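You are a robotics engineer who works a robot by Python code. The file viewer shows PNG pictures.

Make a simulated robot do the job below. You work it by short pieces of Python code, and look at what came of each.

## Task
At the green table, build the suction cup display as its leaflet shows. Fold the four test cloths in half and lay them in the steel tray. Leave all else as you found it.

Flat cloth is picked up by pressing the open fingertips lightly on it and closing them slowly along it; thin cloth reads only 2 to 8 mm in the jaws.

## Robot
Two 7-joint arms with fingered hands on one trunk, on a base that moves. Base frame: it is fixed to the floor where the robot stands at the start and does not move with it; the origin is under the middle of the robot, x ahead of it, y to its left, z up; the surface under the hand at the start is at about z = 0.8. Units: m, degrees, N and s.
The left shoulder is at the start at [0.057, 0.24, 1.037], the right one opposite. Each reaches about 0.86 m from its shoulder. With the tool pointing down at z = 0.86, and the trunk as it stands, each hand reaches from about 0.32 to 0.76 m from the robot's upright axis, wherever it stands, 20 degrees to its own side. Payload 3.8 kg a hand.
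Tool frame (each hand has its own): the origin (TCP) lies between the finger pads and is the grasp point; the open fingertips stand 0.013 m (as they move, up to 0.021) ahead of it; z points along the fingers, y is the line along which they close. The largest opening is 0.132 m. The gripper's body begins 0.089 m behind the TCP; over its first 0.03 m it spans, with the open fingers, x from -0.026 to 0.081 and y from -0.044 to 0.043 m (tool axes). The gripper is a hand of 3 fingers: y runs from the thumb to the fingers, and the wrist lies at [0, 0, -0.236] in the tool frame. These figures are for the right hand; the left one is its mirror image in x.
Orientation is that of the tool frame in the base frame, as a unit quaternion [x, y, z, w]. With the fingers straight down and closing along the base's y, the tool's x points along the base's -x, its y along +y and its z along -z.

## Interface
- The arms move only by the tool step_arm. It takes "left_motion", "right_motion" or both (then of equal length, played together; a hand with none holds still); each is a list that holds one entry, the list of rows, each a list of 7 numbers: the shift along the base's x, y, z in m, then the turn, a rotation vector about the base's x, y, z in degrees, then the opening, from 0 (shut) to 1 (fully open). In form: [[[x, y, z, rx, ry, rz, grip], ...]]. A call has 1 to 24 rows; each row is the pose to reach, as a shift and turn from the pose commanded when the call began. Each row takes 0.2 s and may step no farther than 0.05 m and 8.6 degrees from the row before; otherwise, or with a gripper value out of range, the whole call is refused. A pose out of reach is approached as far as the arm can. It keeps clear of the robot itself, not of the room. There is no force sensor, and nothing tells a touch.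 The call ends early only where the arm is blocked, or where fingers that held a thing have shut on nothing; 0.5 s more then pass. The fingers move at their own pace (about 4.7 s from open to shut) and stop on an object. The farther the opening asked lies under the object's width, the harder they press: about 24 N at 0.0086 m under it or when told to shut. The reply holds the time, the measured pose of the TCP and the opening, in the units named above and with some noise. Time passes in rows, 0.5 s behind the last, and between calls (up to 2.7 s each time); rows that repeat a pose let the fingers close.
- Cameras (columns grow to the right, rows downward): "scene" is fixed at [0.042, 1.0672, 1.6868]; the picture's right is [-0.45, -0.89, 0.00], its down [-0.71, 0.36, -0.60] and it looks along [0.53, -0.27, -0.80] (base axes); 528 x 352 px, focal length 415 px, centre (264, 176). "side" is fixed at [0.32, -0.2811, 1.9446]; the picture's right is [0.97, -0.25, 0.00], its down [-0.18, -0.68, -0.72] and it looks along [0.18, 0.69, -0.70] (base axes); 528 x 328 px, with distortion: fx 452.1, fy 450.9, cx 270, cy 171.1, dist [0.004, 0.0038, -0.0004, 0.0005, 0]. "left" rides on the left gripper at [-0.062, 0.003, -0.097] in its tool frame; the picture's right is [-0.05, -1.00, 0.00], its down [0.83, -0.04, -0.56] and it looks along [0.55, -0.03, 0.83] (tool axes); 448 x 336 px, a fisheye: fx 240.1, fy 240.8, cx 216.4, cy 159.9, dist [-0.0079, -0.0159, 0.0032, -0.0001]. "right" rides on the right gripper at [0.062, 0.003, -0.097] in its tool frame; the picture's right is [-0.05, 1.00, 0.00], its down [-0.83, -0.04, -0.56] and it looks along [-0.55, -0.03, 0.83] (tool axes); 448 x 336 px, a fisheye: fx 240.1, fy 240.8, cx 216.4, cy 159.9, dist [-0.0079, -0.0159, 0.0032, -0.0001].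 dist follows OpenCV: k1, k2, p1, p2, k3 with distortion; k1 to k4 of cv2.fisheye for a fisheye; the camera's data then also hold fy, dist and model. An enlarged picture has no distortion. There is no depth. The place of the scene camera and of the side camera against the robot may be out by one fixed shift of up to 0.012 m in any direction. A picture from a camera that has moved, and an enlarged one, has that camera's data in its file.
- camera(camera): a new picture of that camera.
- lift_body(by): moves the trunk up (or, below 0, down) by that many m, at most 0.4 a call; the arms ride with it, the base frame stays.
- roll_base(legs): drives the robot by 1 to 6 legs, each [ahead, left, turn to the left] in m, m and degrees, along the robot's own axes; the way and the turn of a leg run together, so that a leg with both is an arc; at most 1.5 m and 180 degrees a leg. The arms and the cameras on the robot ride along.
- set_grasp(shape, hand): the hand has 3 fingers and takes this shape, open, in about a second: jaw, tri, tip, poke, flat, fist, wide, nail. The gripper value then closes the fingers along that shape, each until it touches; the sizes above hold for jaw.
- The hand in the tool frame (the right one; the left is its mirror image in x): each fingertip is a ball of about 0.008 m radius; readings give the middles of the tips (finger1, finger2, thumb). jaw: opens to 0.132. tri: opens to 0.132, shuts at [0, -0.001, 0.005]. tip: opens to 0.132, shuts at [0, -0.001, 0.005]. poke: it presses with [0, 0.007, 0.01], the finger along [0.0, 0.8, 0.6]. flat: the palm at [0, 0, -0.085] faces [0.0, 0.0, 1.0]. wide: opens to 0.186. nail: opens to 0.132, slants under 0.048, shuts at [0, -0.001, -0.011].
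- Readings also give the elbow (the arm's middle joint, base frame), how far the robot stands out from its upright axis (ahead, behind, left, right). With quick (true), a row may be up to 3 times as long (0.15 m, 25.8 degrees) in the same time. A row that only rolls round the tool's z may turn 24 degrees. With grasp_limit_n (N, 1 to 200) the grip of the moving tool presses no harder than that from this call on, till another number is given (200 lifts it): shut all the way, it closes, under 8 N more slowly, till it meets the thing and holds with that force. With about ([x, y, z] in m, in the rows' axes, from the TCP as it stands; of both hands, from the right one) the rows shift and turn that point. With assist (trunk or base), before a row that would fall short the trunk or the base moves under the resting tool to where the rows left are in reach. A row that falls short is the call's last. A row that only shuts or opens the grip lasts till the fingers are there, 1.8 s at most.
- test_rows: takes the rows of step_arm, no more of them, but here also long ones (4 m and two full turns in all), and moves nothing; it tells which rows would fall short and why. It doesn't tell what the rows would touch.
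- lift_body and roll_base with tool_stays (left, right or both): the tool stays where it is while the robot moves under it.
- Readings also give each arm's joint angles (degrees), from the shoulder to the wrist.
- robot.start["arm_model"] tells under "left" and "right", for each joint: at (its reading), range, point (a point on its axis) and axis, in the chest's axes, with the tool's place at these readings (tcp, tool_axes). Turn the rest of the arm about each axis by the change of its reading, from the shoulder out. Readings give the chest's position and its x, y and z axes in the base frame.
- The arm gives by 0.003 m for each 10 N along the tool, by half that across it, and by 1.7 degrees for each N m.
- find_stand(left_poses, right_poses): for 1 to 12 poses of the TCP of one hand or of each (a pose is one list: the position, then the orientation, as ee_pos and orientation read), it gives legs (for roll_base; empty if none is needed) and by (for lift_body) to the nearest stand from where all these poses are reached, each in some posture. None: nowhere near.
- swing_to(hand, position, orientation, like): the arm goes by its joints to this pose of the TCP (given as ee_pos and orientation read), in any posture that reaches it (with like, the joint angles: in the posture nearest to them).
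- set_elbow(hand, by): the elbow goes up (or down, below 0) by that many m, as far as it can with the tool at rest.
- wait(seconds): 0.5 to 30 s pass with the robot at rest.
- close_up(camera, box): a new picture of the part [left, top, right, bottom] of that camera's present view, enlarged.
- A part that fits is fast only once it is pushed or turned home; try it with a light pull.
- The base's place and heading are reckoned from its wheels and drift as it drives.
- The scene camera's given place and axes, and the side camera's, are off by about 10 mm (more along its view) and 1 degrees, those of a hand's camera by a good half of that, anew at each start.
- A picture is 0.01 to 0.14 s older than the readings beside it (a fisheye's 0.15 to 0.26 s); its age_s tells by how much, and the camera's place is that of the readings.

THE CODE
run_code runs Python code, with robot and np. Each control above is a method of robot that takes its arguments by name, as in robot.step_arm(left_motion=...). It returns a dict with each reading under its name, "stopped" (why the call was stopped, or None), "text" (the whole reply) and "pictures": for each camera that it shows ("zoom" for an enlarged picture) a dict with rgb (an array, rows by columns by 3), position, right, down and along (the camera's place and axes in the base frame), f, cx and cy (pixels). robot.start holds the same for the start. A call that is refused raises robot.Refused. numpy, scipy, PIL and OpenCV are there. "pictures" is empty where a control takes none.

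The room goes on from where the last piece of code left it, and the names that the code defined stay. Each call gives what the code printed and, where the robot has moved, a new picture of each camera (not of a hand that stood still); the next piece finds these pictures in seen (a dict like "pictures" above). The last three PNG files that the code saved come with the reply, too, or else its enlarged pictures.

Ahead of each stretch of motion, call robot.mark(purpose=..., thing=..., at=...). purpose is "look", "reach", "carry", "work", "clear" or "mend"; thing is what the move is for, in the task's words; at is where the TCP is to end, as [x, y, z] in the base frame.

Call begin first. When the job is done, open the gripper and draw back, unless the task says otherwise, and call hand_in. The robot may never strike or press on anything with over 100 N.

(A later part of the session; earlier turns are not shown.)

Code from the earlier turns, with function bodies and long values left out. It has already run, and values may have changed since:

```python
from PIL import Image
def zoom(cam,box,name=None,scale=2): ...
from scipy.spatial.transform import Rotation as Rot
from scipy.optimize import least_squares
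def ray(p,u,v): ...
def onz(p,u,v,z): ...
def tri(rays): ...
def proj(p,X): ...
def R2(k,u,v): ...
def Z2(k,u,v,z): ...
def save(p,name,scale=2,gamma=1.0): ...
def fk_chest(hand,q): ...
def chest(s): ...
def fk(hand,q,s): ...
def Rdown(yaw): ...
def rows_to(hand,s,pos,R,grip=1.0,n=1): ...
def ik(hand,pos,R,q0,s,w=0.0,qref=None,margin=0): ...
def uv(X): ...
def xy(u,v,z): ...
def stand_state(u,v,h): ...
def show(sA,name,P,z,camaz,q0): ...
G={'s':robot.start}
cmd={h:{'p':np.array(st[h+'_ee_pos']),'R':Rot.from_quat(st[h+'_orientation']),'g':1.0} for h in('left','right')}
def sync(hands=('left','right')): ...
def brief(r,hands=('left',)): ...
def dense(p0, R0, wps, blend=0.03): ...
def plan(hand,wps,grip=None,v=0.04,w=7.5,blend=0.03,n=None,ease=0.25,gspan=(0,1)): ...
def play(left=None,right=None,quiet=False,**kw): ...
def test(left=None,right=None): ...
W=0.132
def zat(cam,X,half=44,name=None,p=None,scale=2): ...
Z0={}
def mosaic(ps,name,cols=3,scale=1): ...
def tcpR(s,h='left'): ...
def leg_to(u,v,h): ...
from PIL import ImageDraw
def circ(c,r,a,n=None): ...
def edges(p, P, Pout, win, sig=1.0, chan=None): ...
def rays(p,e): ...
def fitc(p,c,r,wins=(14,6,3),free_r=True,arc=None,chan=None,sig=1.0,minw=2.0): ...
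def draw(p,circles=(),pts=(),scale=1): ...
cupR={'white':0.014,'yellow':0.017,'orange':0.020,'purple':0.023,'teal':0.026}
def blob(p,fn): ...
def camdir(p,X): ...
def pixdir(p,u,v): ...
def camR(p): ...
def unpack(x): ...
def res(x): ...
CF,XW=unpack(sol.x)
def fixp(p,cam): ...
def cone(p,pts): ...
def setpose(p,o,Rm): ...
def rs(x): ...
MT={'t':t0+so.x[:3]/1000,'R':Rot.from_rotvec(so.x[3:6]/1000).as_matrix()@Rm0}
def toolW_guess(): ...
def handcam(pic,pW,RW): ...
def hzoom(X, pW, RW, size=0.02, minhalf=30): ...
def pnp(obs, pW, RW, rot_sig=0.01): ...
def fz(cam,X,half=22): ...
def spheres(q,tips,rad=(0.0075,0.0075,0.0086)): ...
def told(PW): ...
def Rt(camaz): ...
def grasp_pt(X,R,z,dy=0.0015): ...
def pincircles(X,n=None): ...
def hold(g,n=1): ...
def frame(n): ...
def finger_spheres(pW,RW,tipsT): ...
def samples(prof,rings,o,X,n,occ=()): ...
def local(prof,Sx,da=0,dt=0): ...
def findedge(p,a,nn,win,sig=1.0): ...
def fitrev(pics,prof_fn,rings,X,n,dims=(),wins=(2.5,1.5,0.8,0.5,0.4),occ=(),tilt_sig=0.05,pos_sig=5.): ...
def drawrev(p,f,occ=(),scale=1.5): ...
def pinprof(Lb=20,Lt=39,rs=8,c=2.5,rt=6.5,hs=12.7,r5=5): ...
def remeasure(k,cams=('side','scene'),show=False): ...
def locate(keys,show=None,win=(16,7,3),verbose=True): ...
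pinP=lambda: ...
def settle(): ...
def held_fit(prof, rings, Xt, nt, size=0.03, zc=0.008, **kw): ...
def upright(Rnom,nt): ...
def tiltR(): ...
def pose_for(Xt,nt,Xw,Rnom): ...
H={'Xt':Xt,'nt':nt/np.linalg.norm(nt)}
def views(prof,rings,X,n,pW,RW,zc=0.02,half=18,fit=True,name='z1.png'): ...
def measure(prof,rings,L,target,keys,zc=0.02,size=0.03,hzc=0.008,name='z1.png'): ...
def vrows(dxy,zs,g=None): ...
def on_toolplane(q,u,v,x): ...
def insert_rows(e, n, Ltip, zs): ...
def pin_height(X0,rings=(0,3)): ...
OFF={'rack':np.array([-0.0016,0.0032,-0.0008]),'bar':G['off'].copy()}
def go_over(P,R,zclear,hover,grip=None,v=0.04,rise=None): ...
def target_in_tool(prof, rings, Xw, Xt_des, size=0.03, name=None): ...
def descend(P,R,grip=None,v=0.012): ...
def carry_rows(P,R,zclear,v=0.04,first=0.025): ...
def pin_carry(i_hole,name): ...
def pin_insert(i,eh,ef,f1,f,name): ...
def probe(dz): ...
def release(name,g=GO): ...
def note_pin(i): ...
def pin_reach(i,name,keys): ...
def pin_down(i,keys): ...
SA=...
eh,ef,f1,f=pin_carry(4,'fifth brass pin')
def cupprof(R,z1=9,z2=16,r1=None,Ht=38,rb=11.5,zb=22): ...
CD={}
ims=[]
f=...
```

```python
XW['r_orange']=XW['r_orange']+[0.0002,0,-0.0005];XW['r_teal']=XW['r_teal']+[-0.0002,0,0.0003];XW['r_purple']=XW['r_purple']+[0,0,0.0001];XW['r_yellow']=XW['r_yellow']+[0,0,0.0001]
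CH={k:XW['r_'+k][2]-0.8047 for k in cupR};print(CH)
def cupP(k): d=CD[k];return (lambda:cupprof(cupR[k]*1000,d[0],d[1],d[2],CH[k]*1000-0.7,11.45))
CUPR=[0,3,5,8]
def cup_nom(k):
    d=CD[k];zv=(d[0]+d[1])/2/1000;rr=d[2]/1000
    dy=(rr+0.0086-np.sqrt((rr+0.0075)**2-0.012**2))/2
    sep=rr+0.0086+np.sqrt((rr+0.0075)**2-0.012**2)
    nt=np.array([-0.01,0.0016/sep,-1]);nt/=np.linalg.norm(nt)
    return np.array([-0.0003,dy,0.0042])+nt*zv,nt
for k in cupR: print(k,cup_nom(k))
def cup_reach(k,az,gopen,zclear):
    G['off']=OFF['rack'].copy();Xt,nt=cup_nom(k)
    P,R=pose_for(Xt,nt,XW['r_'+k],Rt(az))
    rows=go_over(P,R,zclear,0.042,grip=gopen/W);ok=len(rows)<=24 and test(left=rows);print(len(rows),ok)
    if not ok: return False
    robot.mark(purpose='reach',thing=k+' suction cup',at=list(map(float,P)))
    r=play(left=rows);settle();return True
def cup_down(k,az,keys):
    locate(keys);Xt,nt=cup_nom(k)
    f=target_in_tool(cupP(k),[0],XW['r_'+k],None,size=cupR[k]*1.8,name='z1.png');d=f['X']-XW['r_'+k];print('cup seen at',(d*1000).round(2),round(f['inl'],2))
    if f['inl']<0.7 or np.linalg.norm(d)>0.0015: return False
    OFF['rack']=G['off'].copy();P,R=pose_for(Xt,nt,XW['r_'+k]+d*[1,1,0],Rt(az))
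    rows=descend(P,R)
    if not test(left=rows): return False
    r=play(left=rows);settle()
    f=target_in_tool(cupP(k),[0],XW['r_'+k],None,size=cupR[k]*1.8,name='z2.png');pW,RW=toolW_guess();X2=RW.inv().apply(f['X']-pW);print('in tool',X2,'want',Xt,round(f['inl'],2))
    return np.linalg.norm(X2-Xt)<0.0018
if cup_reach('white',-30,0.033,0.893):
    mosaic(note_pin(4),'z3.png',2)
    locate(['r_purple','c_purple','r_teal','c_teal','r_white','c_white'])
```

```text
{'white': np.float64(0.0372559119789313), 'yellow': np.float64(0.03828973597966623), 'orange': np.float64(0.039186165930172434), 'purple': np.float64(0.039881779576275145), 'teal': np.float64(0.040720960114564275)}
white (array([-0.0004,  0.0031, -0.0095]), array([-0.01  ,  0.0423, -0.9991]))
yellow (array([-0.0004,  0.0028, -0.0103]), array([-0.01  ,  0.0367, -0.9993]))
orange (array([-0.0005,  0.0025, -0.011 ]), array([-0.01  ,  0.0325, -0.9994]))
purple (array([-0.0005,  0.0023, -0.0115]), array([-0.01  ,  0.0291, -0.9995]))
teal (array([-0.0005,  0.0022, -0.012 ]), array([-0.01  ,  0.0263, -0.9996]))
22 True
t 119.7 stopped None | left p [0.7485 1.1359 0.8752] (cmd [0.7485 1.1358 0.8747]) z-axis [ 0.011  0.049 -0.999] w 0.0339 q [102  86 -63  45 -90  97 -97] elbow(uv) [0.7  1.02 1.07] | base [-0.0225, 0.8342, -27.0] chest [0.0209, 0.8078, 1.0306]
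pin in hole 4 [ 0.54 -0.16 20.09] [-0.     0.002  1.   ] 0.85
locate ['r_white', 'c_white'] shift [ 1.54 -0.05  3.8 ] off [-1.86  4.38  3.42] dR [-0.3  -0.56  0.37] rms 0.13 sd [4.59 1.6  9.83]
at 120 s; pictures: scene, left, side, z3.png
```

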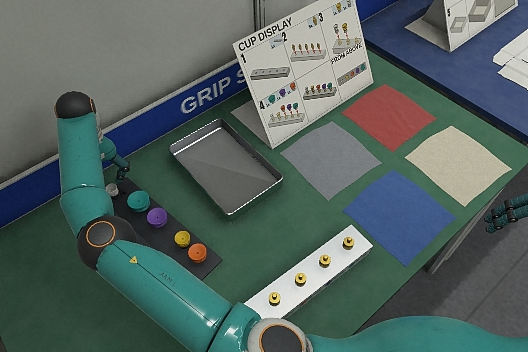

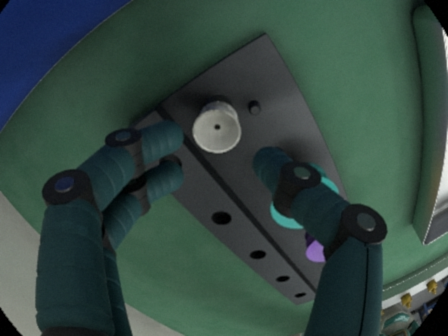

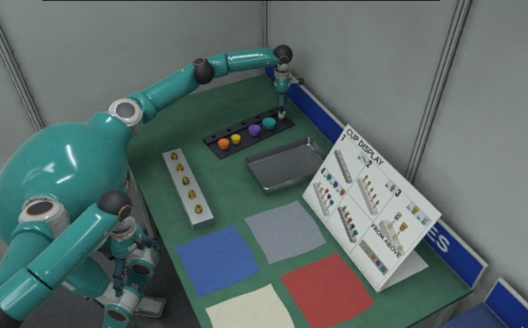

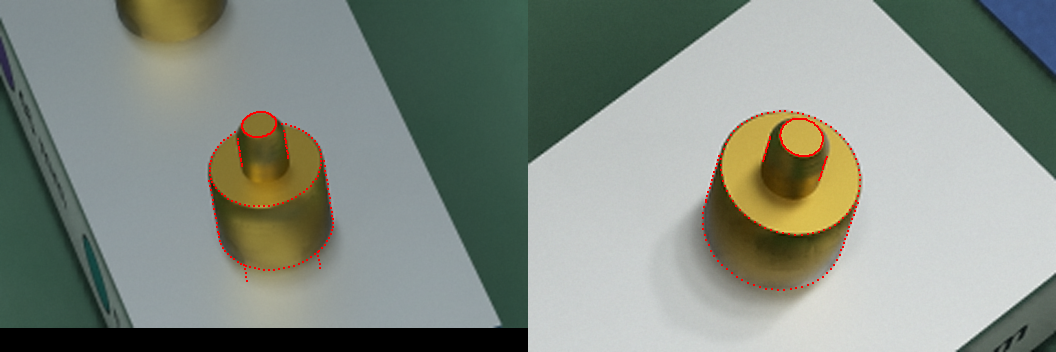

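```python
for i in range(5): XW['rh%d'%i]=np.r_[XW['pb%d'%i][:2],0.8190]
_pnp=pnp
def pnp(obs,pW,RW,rot_sig=0.01):
    def f(x):
        R=Rot.from_rotvec(x[3:]/1000)*RW;o=pW+x[:3]/1000+R.apply(MT['t']);Rc=R.as_matrix()@MT['R'];r=[]
        for ob in obs:
            X,d,sg=ob[:3];v=Rc.T@(X-o);r+=list((v/np.linalg.norm(v)-d)/sg)
            if len(ob)>3: r.append((np.linalg.norm(v)-ob[3])/ob[4])
        return np.r_[r,x[3:]/1000/rot_sig,x[:3]/3]
    s=least_squares(f,np.zeros(6),loss='soft_l1');cov=np.linalg.inv(s.jac.T@s.jac)
    return pW+s.x[:3]/1000,Rot.from_rotvec(s.x[3:]/1000)*RW,np.sqrt(np.mean(s.fun[:-6]**2)) if obs else 0.,np.sqrt(np.diag(cov))
def locate(keys,show=None,win=(16,7,3),verbose=True):
    p,R=tcpR(G['s']);pW,RW=toolW_guess();ob=[];ims=[];used=[]
    occ=finger_spheres(pW,RW,G['s']['left_fingertips'])[:27]+[(pW+RW.apply(c),r) for c,r in G.get('held',[])]
    for k in keys:
        o=pW+RW.apply(MT['t']);X=XW[k];d=(X-o)/np.linalg.norm(X-o)
        if any(np.linalg.norm(np.cross(c-o,d))<r+0.001 for c,r in occ): continue
        if k[0]=='h': r0,ch=0.0085,[-1,-1,-1]
        elif k[:2]=='rh': r0,ch=0.0092,[-1,-1,-1]
        elif k[:2] in('pb','qb'): r0,ch=0.0116,None
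        elif k[:2]=='c_': r0,ch=0.0019,[-1,-1,-1]
        else: r0,ch=cupR[k[2:]],None
        q=hzoom(X,pW,RW,max(0.02,r0*1.5))
        if q is None: continue
        best=None
        if k[:2] in('pb','qb'):
            try:
                f=fitrev([q],pinP,[0,3],X,[0,0,1],occ=occ,tilt_sig=0.005,pos_sig=2.,wins=(4,2.5,1.5,0.8,0.5,0.4))
                if f['inl']>0.85 and f['N']>60: best={'c':f['X'],'r':r0,'inl':f['inl']}
            except Exception as e: pass
        else:
            for w0 in(win,(30,)+tuple(win),(7,3)):
                try: f=fitc(q,X,r0,wins=w0,chan=ch)
                except Exception as e: continue
                if abs(f['r']/r0-1)<0.1 and (best is None or f['inl']>best['inl']): best=f
        if best is not None and best['inl']>0.55:
            e=(X,camdir(q,best['c']),0.001 if k[0] in'hc' else 0.0015);rng=np.linalg.norm(best['c']-q['position'])
            if k[:2]=='r_' and best['inl']>0.7: e=e+(rng*r0/best['r'],rng*0.004)
            if k[:2] in('pb','qb'): e=e+(rng,rng*0.008)
            ob.append(e);ims.append(draw(q,[(best['c'],best['r'])]));used.append(k)
        elif verbose: print('skip',k)
    pW2,RW2,rms,sd=pnp(ob,pW,RW,rot_sig=0.003)
    G['off']=pW2-p;G['dR']=RW2*R.inv()
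    if verbose: print('locate',used,'shift',((pW2-pW)*1000).round(2),'off',(G['off']*1000).round(2),'dR',G['dR'].as_rotvec(degrees=True).round(2),'rms %.2f'%rms,'sd',sd[:3].round(2))
    if show: mosaic(ims,show,4,0.6)
    return pW2,RW2
G['off']=OFF['rack'].copy()
locate(['r_white','c_white','rh0','rh1','rh2','rh3','rh4'],show='z3.png')
ok=cup_down('white',-30,['r_white','c_white','rh1','rh2','rh3']);print(ok)
```

```text
locate ['r_white', 'c_white', 'rh0', 'rh1', 'rh2', 'rh3'] shift [-0.69  0.66 -0.68] off [-4.09  5.08 -1.06] dR [-0.29 -0.84  0.38] rms 0.20 sd [0.24 0.18 0.54]
locate ['r_white', 'c_white', 'rh1', 'rh2', 'rh3'] shift [0.04 0.   0.12] off [-4.05  5.09 -0.94] dR [-0.3  -0.88  0.39] rms 0.15 sd [0.22 0.18 0.44]
cup seen at [ 0.04  0.04 -0.13] 0.95
t 121.6 stopped None | left p [0.7492 1.1352 0.8335] (cmd [0.7492 1.1352 0.8332]) z-axis [ 0.006  0.04  -0.999] w 0.0339 q [ 96  86 -63  46 -88  92 -96] elbow(uv) [0.7  1.02 1.06] | base [-0.0225, 0.8342, -27.0] chest [0.0209, 0.8078, 1.0306]
in tool [-0.0001  0.0029 -0.009 ] want [-0.0004  0.0031 -0.0095] 0.98
True
at 122 s; pictures: scene, left, side, z3.png, z1.png, z2.png
```

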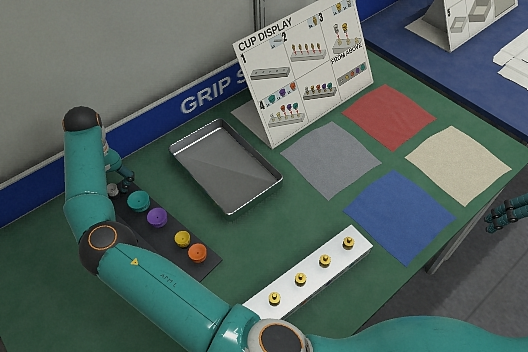

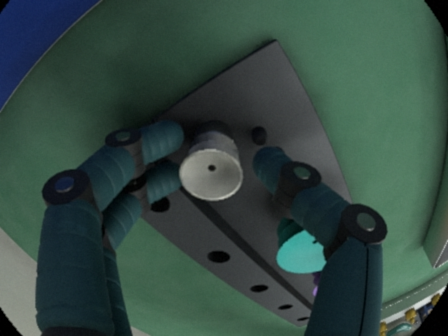

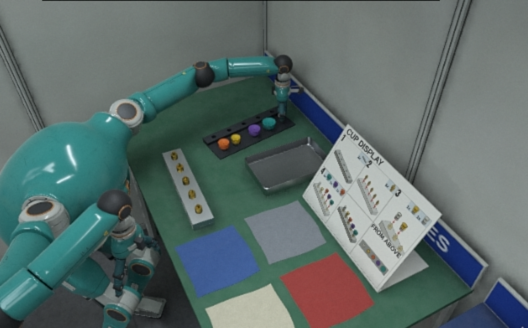

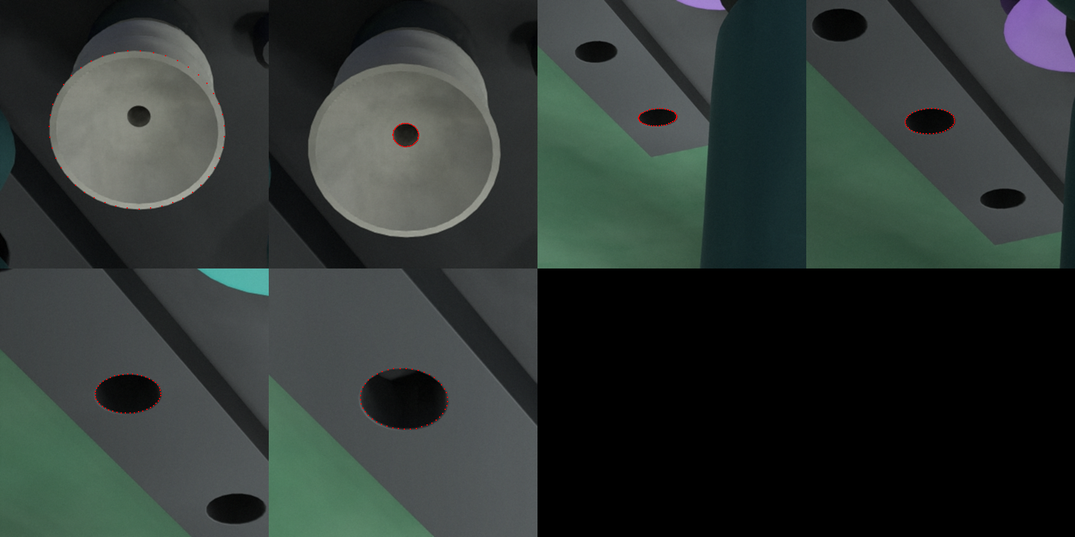

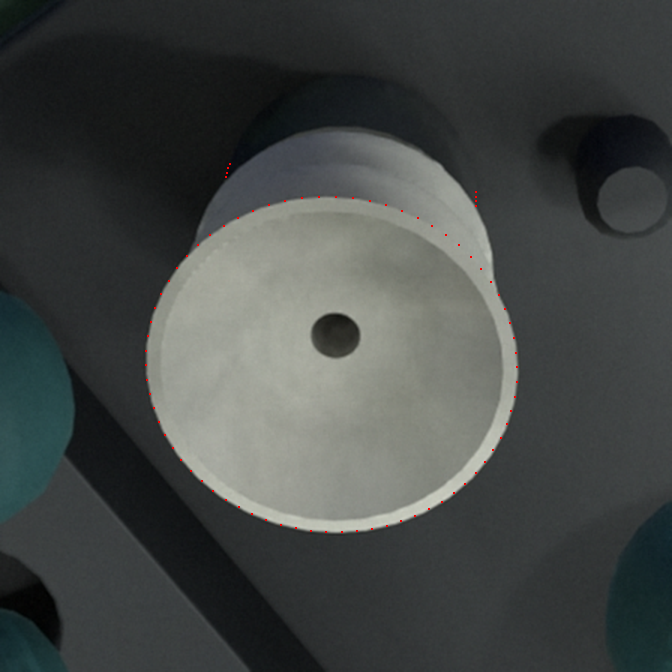

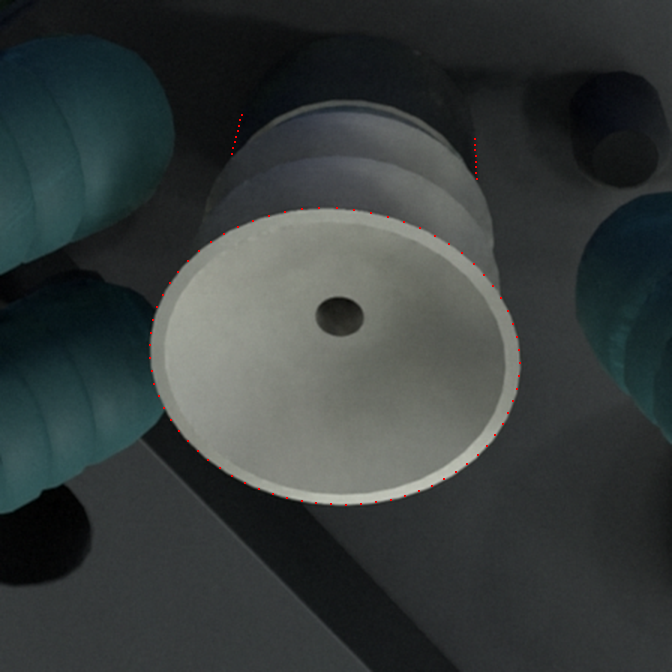

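```python
def cup_grip(k):
    r=play(left=hold(0.0),quiet=True);print('grip',r['left_width'],r['left_fingertips'])
    H['Xt'],H['nt']=cup_nom(k);G['held']=[(np.array([0,0.002,-0.008]),cupR[k]+0.002),(np.array([0,0.002,0.015]),0.014)]
    Xt,nt,f1,im=held_fit(cupP(k),CUPR,H['Xt'],H['nt'],size=max(0.03,cupR[k]*1.7),zc=0.012);print('held',Xt,nt,f1['inl']);H['Xt'],H['nt']=Xt,nt;save(im,'z2.png',1)
cup_grip('white')
```

```text
grip 0.0168 [[-0.0118, 0.0119, 0.0051], [0.0118, 0.0133, 0.0048], [-0.0004, -0.0144, 0.0019]]
held [-0.0003  0.0043 -0.01  ] [-0.0084  0.0392 -0.9992] 0.6818181818181818
at 124 s; pictures: scene, left, side, z2.png
```

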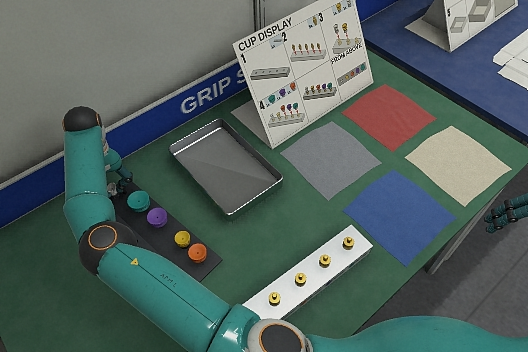

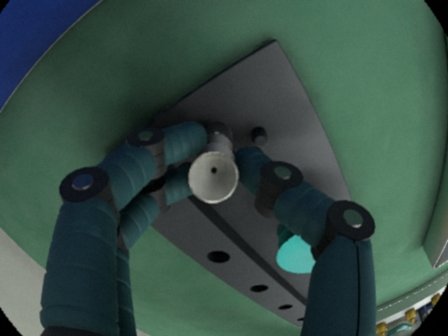

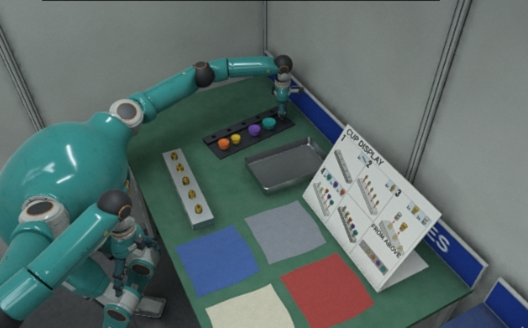

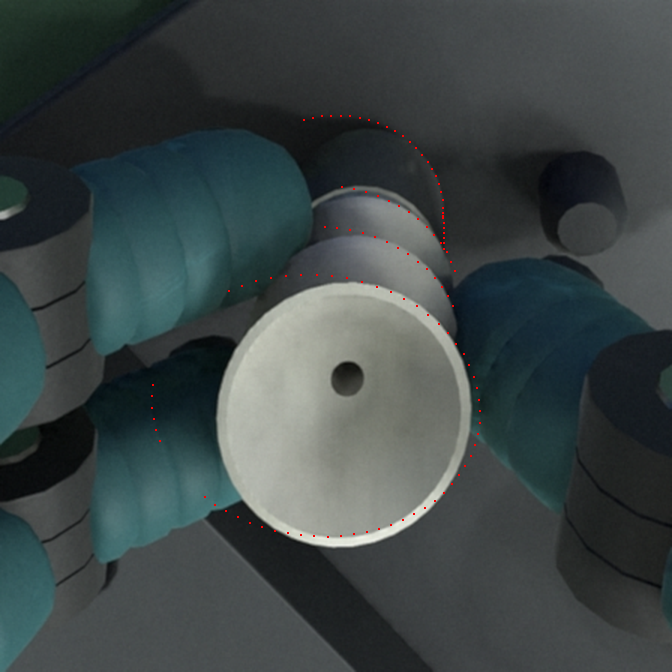

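```python
H['Xt'],H['nt']=cup_nom('white');H['Xt']=H['Xt']+[0,-0.001,0]
bx,by,bh=G['s']['robot x, y, heading'];SBnow=uv([bx,by,0])
shift=xy(SA[0]-SBnow[0],SA[1]-SBnow[1],0);print(shift)
G['off']=np.array([-0.0018,0.0012,-0.0005]);G['dR']=Rot.from_rotvec([-0.33,-0.5,0.3],degrees=True)
HS=0.0125
P,R=pose_for(H['Xt'],H['nt'],XW['qb0']+[0,0,HS+0.016+CH['white']],Rt(-60));print(P)
rows=carry_rows(P-shift,R,0.905);rows=rows;ok=test(left=rows);print(len(rows),ok)
robot.mark(purpose='carry',thing='white suction cup',at=list(map(float,P)))
if ok:
    r=play(left=rows)
    leg=leg_to(*SA);leg[2]=0.0
    r=robot.roll_base(legs=[leg]);G['s']=r;settle();sync();brief(G['s']);print(uv(G['s']['robot x, y, heading']))
    pW,RW=locate(['qb1','qb2','qb0'],show='z3.png')
    X=pW+RW.apply(H['Xt']);n=RW.apply(H['nt'])
    f,ps=views(cupP('white'),CUPR,X,n,pW,RW,zc=0.03,fit=False)
```

```text
[-0.1427 -0.0601  0.    ]
[0.2962 0.9813 0.9108]
15 True
t 127.0 stopped None | left p [0.4385 1.0416 0.9104] (cmd [0.4389 1.0414 0.9108]) z-axis [ 0.027  0.028 -0.999] w 0.0165 q [101 131 -60 136 -65  86 -77] elbow(uv) [0.55 1.19 1.16] | base [-0.0225, 0.8342, -27.0] chest [0.0209, 0.8079, 1.0305]
t 129.8 stopped None | left p [0.2948 0.9798 0.9106] (cmd [0.2948 0.9798 0.9106]) z-axis [ 0.024  0.026 -0.999] w 0.0151 q [101 131 -60 136 -65  86 -77] elbow(uv) [0.39 1.16 1.16] | base [-0.1709, 0.7691, -27.4] chest [-0.1234, 0.7465, 1.0305]
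[  0.0106   0.7878 -27.4   ]
locate ['qb1', 'qb0'] shift [-0.93 -0.59 -0.69] off [-2.73  0.61 -1.19] dR [-0.35 -0.5   0.29] rms 0.27 sd [0.28 0.25 0.6 ]
at 130 s; pictures: scene, right, left, side, z3.png, z1.png
```

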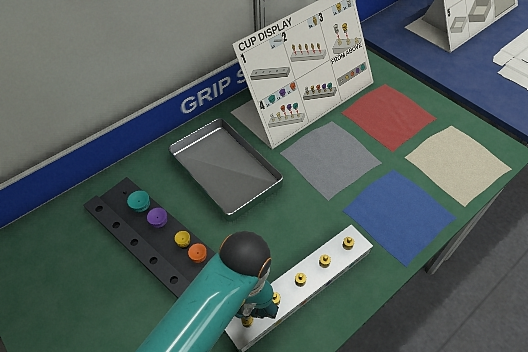

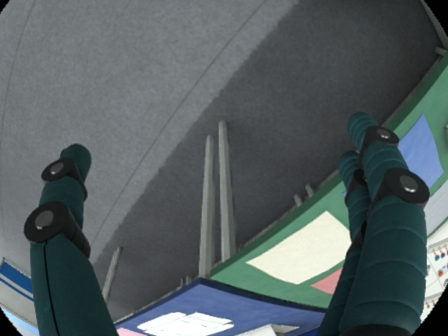

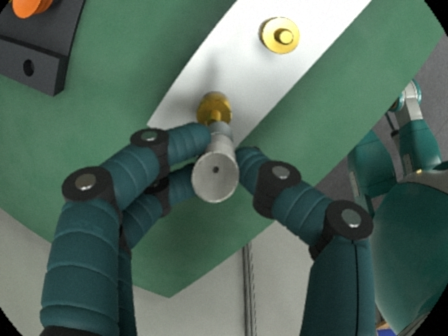

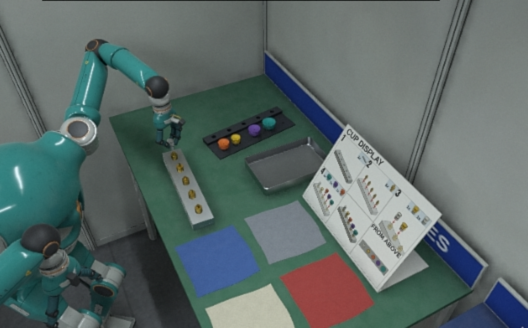

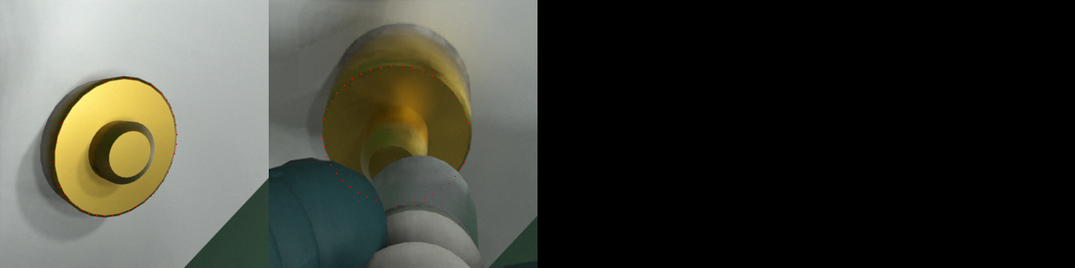

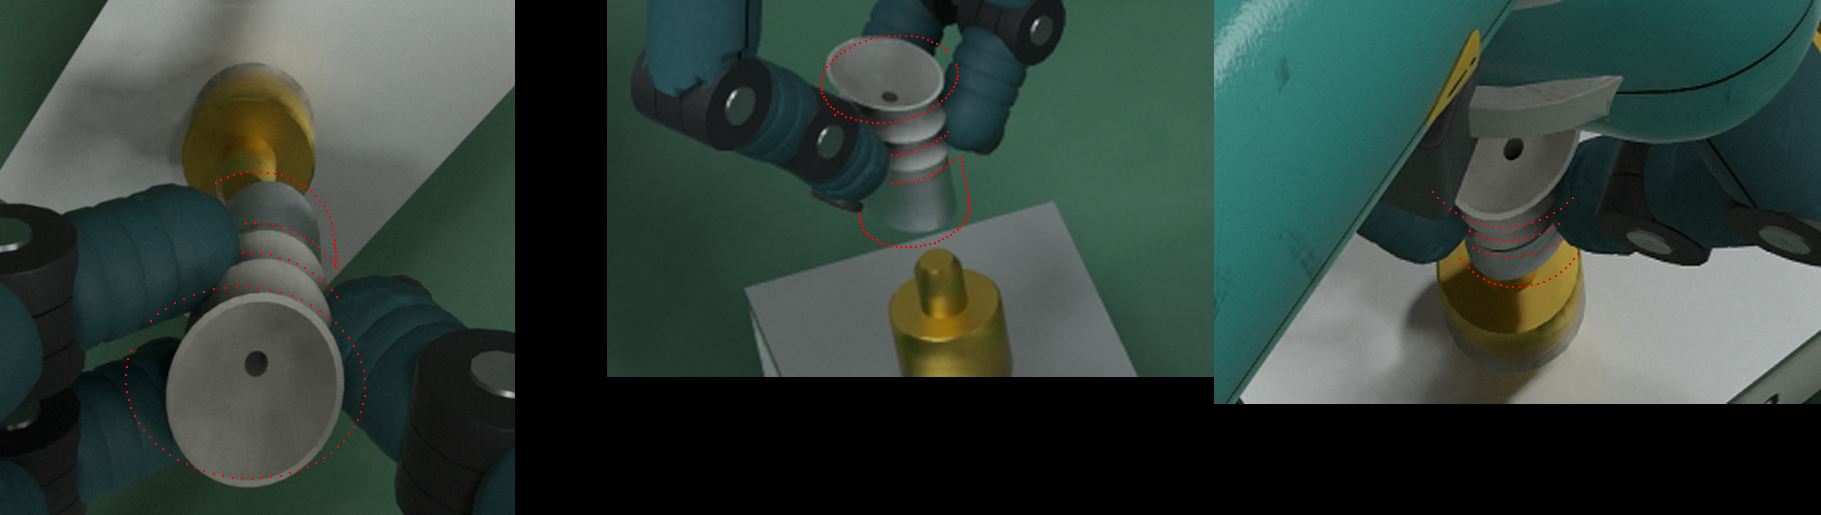

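```python
def frameS(n,ey,s):
    n=np.array(n)/np.linalg.norm(n);e=np.array(ey)-n*(n@ey);e/=np.linalg.norm(e);return (np.eye(3)+(s-1)*np.outer(e,e))@frame(n)
def samplesA(prof,rings,o,X,A,occ=()):
    ol=np.linalg.solve(A,o-X);pz=prof[:,0];pr=prof[:,1];Sx=[]
    for k in rings:
        for a in np.radians(np.arange(0,360,4)): Sx.append((k,k,0.,a,0))
    az=np.arctan2(ol[1],ol[0]);D=np.hypot(ol[0],ol[1])
    for k in range(len(prof)-1):
        if abs(pr[k]-pr[k+1])<1e-6 and abs(pz[k]-pz[k+1])>0.003 and D>pr[k]:
            for sg in(-1,1):
                for t in np.linspace(.08,.92,14): Sx.append((k,k+1,t,az+sg*np.arccos(pr[k]/D),1))
    Sx=np.array(Sx);Pl=local(prof,Sx)
    d=ol-Pl;d/=np.linalg.norm(d,axis=1)[:,None];T=np.arange(0.0008,0.07,0.0004);Q=Pl[:,None,:]+T[None,:,None]*d[:,None,:]
    pz2,pr2=pz[:9],pr[:9];o_=np.argsort(pz2);rr=np.interp(Q[...,2],pz2[o_],pr2[o_],left=-1,right=-1)
    vis=~np.any(np.hypot(Q[...,0],Q[...,1])<rr-0.00005,axis=1)
    inner=Sx[:,0]==9
    if inner.any():
        t0=-Pl[:,2]/d[:,2];E=Pl+t0[:,None]*d;vis[inner]=(np.hypot(E[:,0],E[:,1])<pr[0]-0.001)[inner]
    Pw=X+Pl@A.T;dw=o-Pw;Lw=np.linalg.norm(dw,axis=1);dw/=Lw[:,None]
    for c,r in occ:
        if np.linalg.norm(c-o)<r+0.035: continue
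        t=np.clip(np.sum((c-Pw)*dw,1),0,Lw);vis&=np.linalg.norm(Pw+t[:,None]*dw-c,axis=1)>r
    return Sx[vis]
CZ={'white':0.0068,'yellow':0.0069,'orange':0.0073,'purple':0.0074,'teal':0.0077}
def cupfull(k): return np.r_[cupP(k)(),[[-CZ[k],0.0019]]]
CUPR2=[0,3,5,8,9]
def fitcup(pics,k,X,n,ey,s,occ=(),wins=(3,2,1.5,0.8,0.5,0.4),tilt_sig=0.05,pos_sig=3.,s_sig=0.1,rings=CUPR2):
    X=np.array(X,float);n=np.array(n,float);pf=cupfull(k);x=np.zeros(6)
    def get(x):
        nc=Rot.from_rotvec([x[3]/100,x[4]/100,0]).apply(n);return X+x[:3]/1000,nc,frameS(nc,ey,s+x[5]/100)
    for wm in wins:
        Xc,nc,A=get(x);data=[]
        for p in pics:
            Sx=samplesA(pf,rings,p['position'],Xc,A,occ)
            if len(Sx)<5: continue
            a=proj(p,Xc+local(pf,Sx)@A.T);b=proj(p,Xc+local(pf,Sx,0.01,0.01)@A.T);t=b-a;nn=np.stack([t[:,1],-t[:,0]],1);nn/=np.linalg.norm(nn,axis=1)[:,None]
            mmpx=1000*abs((Xc-p['position'])@p['along'])/p['f'];e,ok=findedge(p,a,nn,max(2.5,wm/mmpx));data.append((p,Sx[ok],e[ok],nn[ok],mmpx))
        def f(x):
            Xc,nc,A=get(x)
            return np.concatenate([np.sum((proj(p,Xc+local(pf,Sx)@A.T)-e)*nn,1)*mm/max(0.12,wm/4) for p,Sx,e,nn,mm in data]+[x[3:5]/100/tilt_sig*3,x[:3]/pos_sig,[x[5]/100/s_sig]])
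        so=least_squares(f,x,loss='cauchy');x=so.x
    Xc,nc,A=get(x);return {'X':Xc,'n':nc,'A':A,'s':s+x[5]/100,'prof':pf,'inl':float(np.mean(np.abs(so.fun)<1.5)),'N':len(so.fun)}
def drawcup(p,f,occ=(),scale=1.15,extra=()):
    im=Image.fromarray(draw(p,extra,scale=scale));d=ImageDraw.Draw(im)
    Sx=samplesA(f['prof'],CUPR2,p['position'],f['X'],f['A'],occ)
    if len(Sx):
        for u,v in proj(p,f['X']+local(f['prof'],Sx)@f['A'].T)*scale: d.ellipse([u-1,v-1,u,v],fill=(0,0,255))
    return np.array(im)
def cup_measure(k,i,keys,s0,name='z1.png',loc=True):
    pW,RW=locate(keys) if loc else toolW_guess();ey=RW.apply([0,1,0])
    occ=finger_spheres(pW,RW,G['s']['left_fingertips']);occ_s=[(c,r-0.0008) for c,r in occ]
    X=pW+RW.apply(H['Xt']);n=RW.apply(H['nt'])
    q=hzoom(X-n*0.018,pW,RW,max(0.033,cupR[k]*1.9));a=fz('side',X-n*0.03,18);b=fz('scene',X-n*0.03,26)
    cand=[fitcup([q],k,X+ey*dy,n,ey,s,occ_s[:27]) for s in(s0,s0+0.08,s0-0.08) for dy in(0,-0.0015)]
    f1=max(cand,key=lambda f:f['inl']*f['N'])
    f2=fitcup([a,b],k,f1['X'],f1['n'],ey,f1['s'],occ_s,wins=(2,1.5,0.8,0.5,0.4),s_sig=0.005)
    f3=fitcup([q,a,b],k,f1['X'],f1['n'],ey,f1['s'],occ_s,wins=(1.5,0.8,0.5,0.4))
    H['Xt'],H['nt'],H['s']=RW.inv().apply(f1['X']-pW),RW.inv().apply(f1['n']),f1['s']
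    T=XW['qb%d'%i];print('in tool',H['Xt'],H['nt'],'squash %.3f'%f1['s'])
    es=[]
    for nm,f in(('hand ',f1),('fixed',f2),('all  ',f3)):
        e=f['X']-f['n']*CH[k]-T;es.append(e);print(nm,'base-pin top',(e*1000).round(2),f['n'].round(3),round(f['inl'],2),f['N'])
    ex=[(T,0.0116),(T+[0,0,HS],0.0035)]
    mosaic([drawcup(q,f1,occ_s[:27],extra=ex),drawcup(a,f2,occ_s,extra=ex),drawcup(b,f2,occ_s,extra=ex)],name,3)
    return es,(f1,f2,f3)
es,fs=cup_measure('white',0,['qb1','qb0'],0.75)
```

```text
skip qb0
locate ['qb1'] shift [0.05 0.06 0.49] off [-2.68  0.66 -0.71] dR [-0.35 -0.5   0.29] rms 0.03 sd [0.4  0.32 1.12]
in tool [-0.0004  0.0011 -0.0108] [-0.027   0.0428 -0.9987] squash 0.722
hand  base-pin top [-3.57 -2.29 29.38] [ 0.017 -0.011  1.   ] 0.74 284
fixed base-pin top [-3.36 -1.73 30.59] [ 0.011 -0.043  0.999] 0.76 411
all   base-pin top [-3.05 -1.95 30.36] [ 0.007 -0.033  0.999] 0.66 665
at 130 s; pictures: z1.png
```

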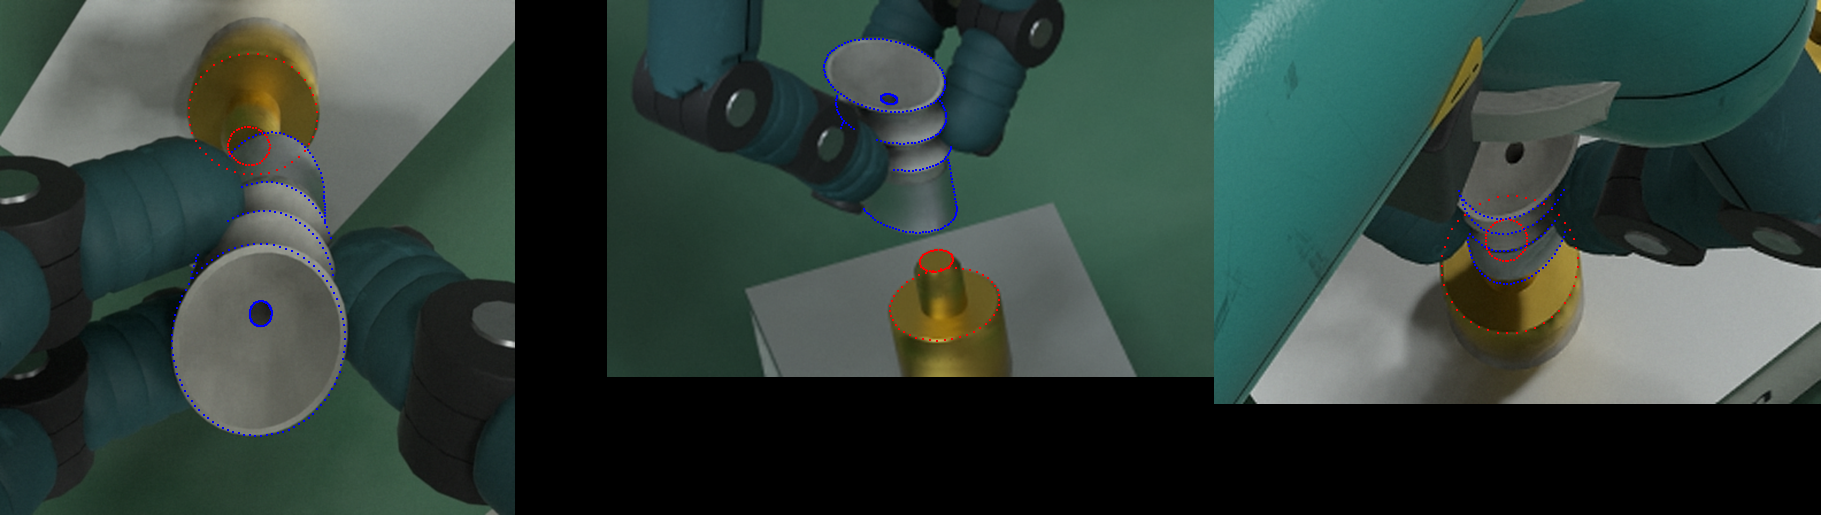

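```python
def comb(es,fs):
    e=(es[0]+es[1]+es[2])/3;n=(fs[0]['n']+fs[1]['n']+fs[2]['n'])/3;return e,n/np.linalg.norm(n)
e,n=comb(es,fs)
rows=insert_rows(e,n,CH['white'],[0.024,0.018,0.0155])
print(test(left=rows))
r=play(left=rows);settle()
es,fs=cup_measure('white',0,['qb1'],H['s'])
```

```text
True
t 130.7 stopped None | left p [0.2979 0.983  0.8966] (cmd [0.2978 0.9826 0.896 ]) z-axis [ 0.039 -0.001 -0.999] w 0.0151 q [100 133 -64 136 -67  81 -79] elbow(uv) [0.39 1.16 1.16] | base [-0.1709, 0.7691, -27.4] chest [-0.1234, 0.7466, 1.0305]
locate ['qb1'] shift [ 0.01 -0.22  0.07] off [-2.67  0.44 -0.64] dR [-0.35 -0.5   0.29] rms 0.00 sd [0.39 0.31 1.04]
in tool [-0.0002  0.001  -0.0105] [-0.0244  0.0403 -0.9989] squash 0.724
hand  base-pin top [-0.06 -0.16 15.13] [-0.004  0.016  1.   ] 0.74 279
fixed base-pin top [ 0.2   0.41 16.48] [-0.005 -0.018  1.   ] 0.77 388
all   base-pin top [ 0.31  0.05 16.34] [-0.005 -0.006  1.   ] 0.67 654
at 131 s; pictures: scene, left, side, z1.png
```

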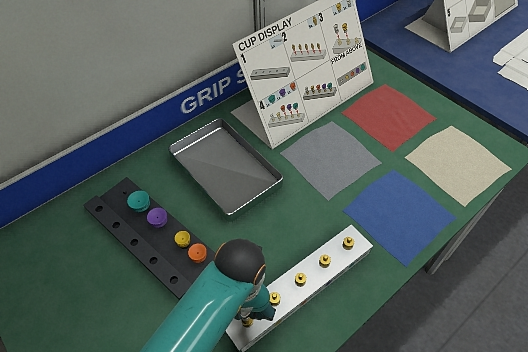

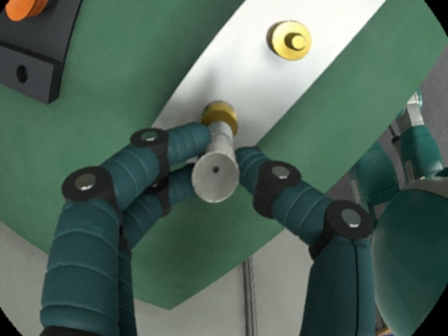

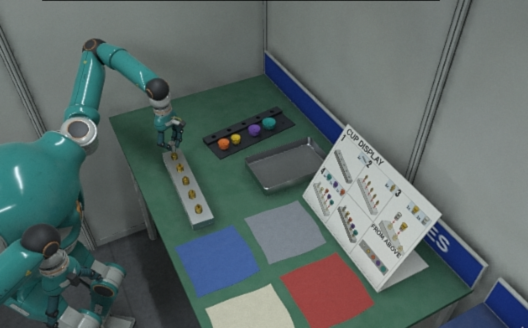

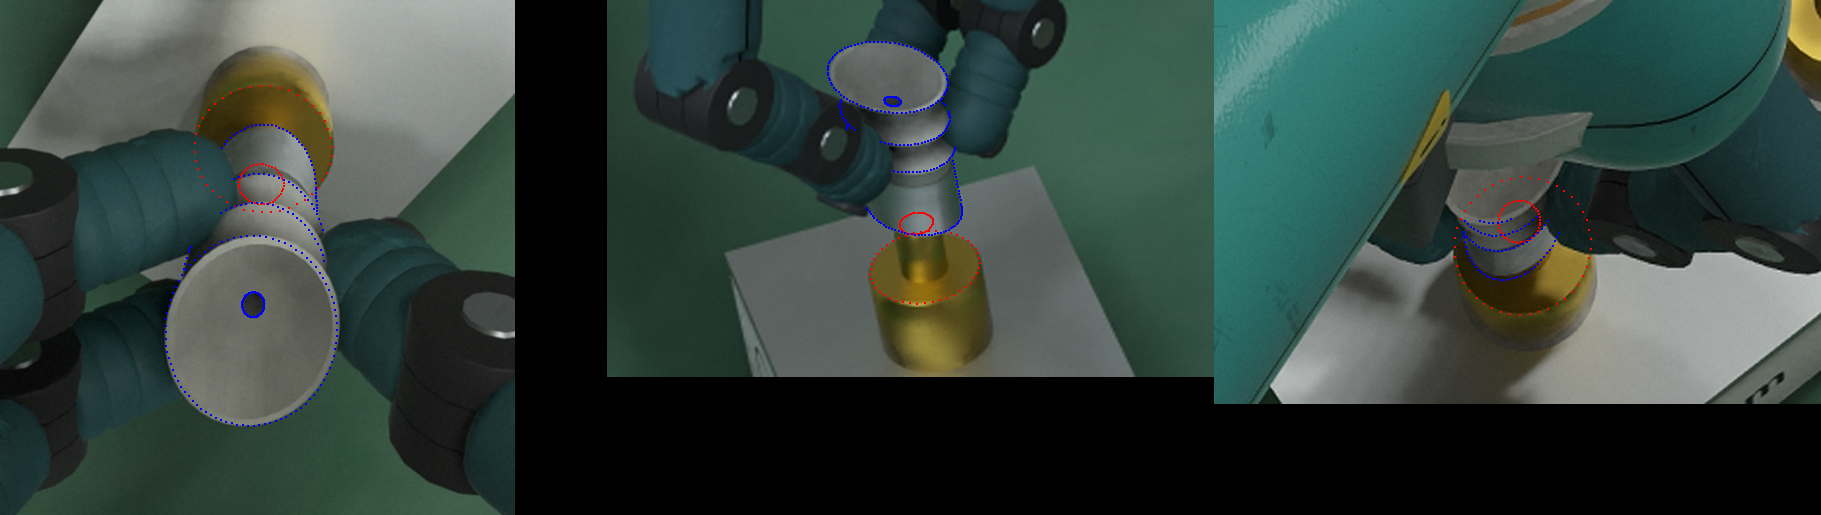

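```python
e,n=comb(es,fs);z0=cmd['left']['p'][2]-e[2];lag0=G['s']['left_ee_pos'][2]-cmd['left']['p'][2];print('seat z',z0,'lag0',lag0)
robot.mark(purpose='work',thing='white suction cup onto its pin',at=[float(cmd['left']['p'][0]),float(cmd['left']['p'][1]),float(z0)])
def stepz(hs,dxy=(0,0)):
    r=play(left=vrows(dxy,[z0+h-cmd['left']['p'][2] for h in hs]),quiet=True)
    print('cmd %.1f meas %.1f'%((cmd['left']['p'][2]-z0)*1000,(r['left_ee_pos'][2]-z0-lag0)*1000),'xy lag',((np.array(r['left_ee_pos'])-cmd['left']['p'])[:2]*1000).round(1),'w',r['left_width']);return (r['left_ee_pos'][2]-z0-lag0)
for h in([0.012,0.008],[0.005],[0.002],[0.0]):
    m=stepz(h,dxy=-e[:2] if len(h)==2 else (0,0))
    if m-h[-1]>0.002: break
settle()
es,fs=cup_measure('white',0,['qb1'],H['s'])
```

```text
seat z 0.8800115221008009 lag0 0.0006043969620458389
cmd 8.0 meas 9.9 xy lag [ 0.2 -0.3] w 0.0154
cmd 5.0 meas 4.5 xy lag [ 0.3 -0.3] w 0.0154
cmd 2.0 meas 1.5 xy lag [ 0.2 -0.5] w 0.0168
cmd 0.0 meas -0.5 xy lag [ 0.1 -0.3] w 0.0171
locate ['qb1'] shift [0.09 0.32 0.14] off [-2.58  0.76 -0.5 ] dR [-0.35 -0.5   0.29] rms 0.01 sd [0.36 0.27 0.93]
in tool [-0.0008  0.0014 -0.0105] [-0.036   0.0075 -0.9993] squash 1.005
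hand  base-pin top [ 1.03  0.49 -1.1 ] [-0.017 -0.014  1.   ] 0.99 288
fixed base-pin top [ 1.31  0.29 -0.49] [-0.029 -0.012  1.   ] 0.87 391
all   base-pin top [ 1.3   0.27 -0.58] [-0.023 -0.012  1.   ] 0.84 678
at 134 s; pictures: scene, left, side, z1.png
```

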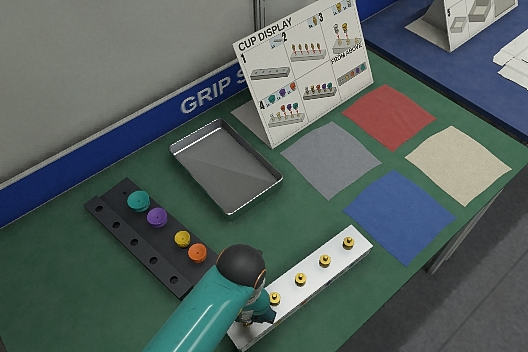

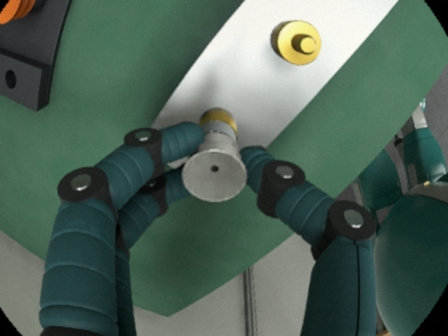

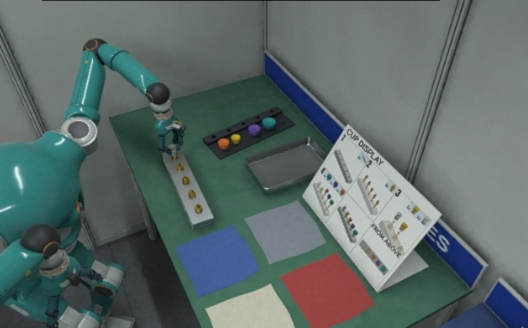

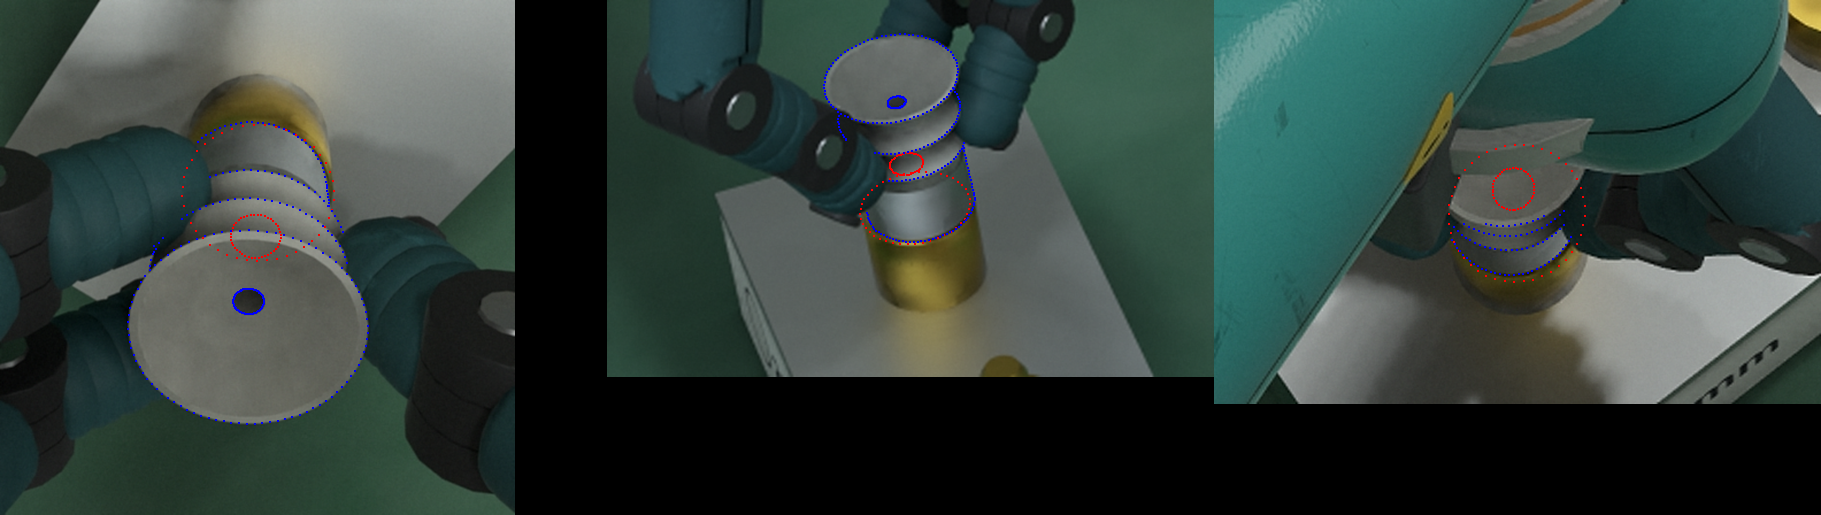

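```python
stepz([-0.003,-0.005]);
a0=fz('side',XW['qb0'],11)
stepz([-0.001,0.002]);settle();stepz([0.002]) if False else None
print('meas',(G['s']['left_ee_pos'][2]-z0-lag0)*1000)
a1=fz('side',XW['qb0'],11)
es,fs=cup_measure('white',0,['qb1'],1.0)
mosaic([a0['rgb'][:,110:420],a1['rgb'][:,110:420]],'z2.png',2,2.2)
```

```text
cmd -5.0 meas -1.3 xy lag [ 0.5 -0.7] w 0.0174
cmd 2.0 meas 1.1 xy lag [0.  0.2] w 0.0174
meas 1.0840809371532867
locate ['qb1'] shift [-0.09  0.04  0.26] off [-2.67  0.8  -0.24] dR [-0.35 -0.5   0.29] rms 0.01 sd [0.37 0.28 0.95]
in tool [-0.0009  0.0017 -0.0105] [-0.0386  0.0142 -0.9992] squash 1.007
hand  base-pin top [1.02 1.06 0.67] [-0.013 -0.012  1.   ] 0.99 287
fixed base-pin top [1.23 0.98 1.77] [-0.02  -0.018  1.   ] 0.85 378
all   base-pin top [1.24 0.8  1.62] [-0.013 -0.014  1.   ] 0.79 662
at 136 s; pictures: scene, side, z1.png, z2.png
```

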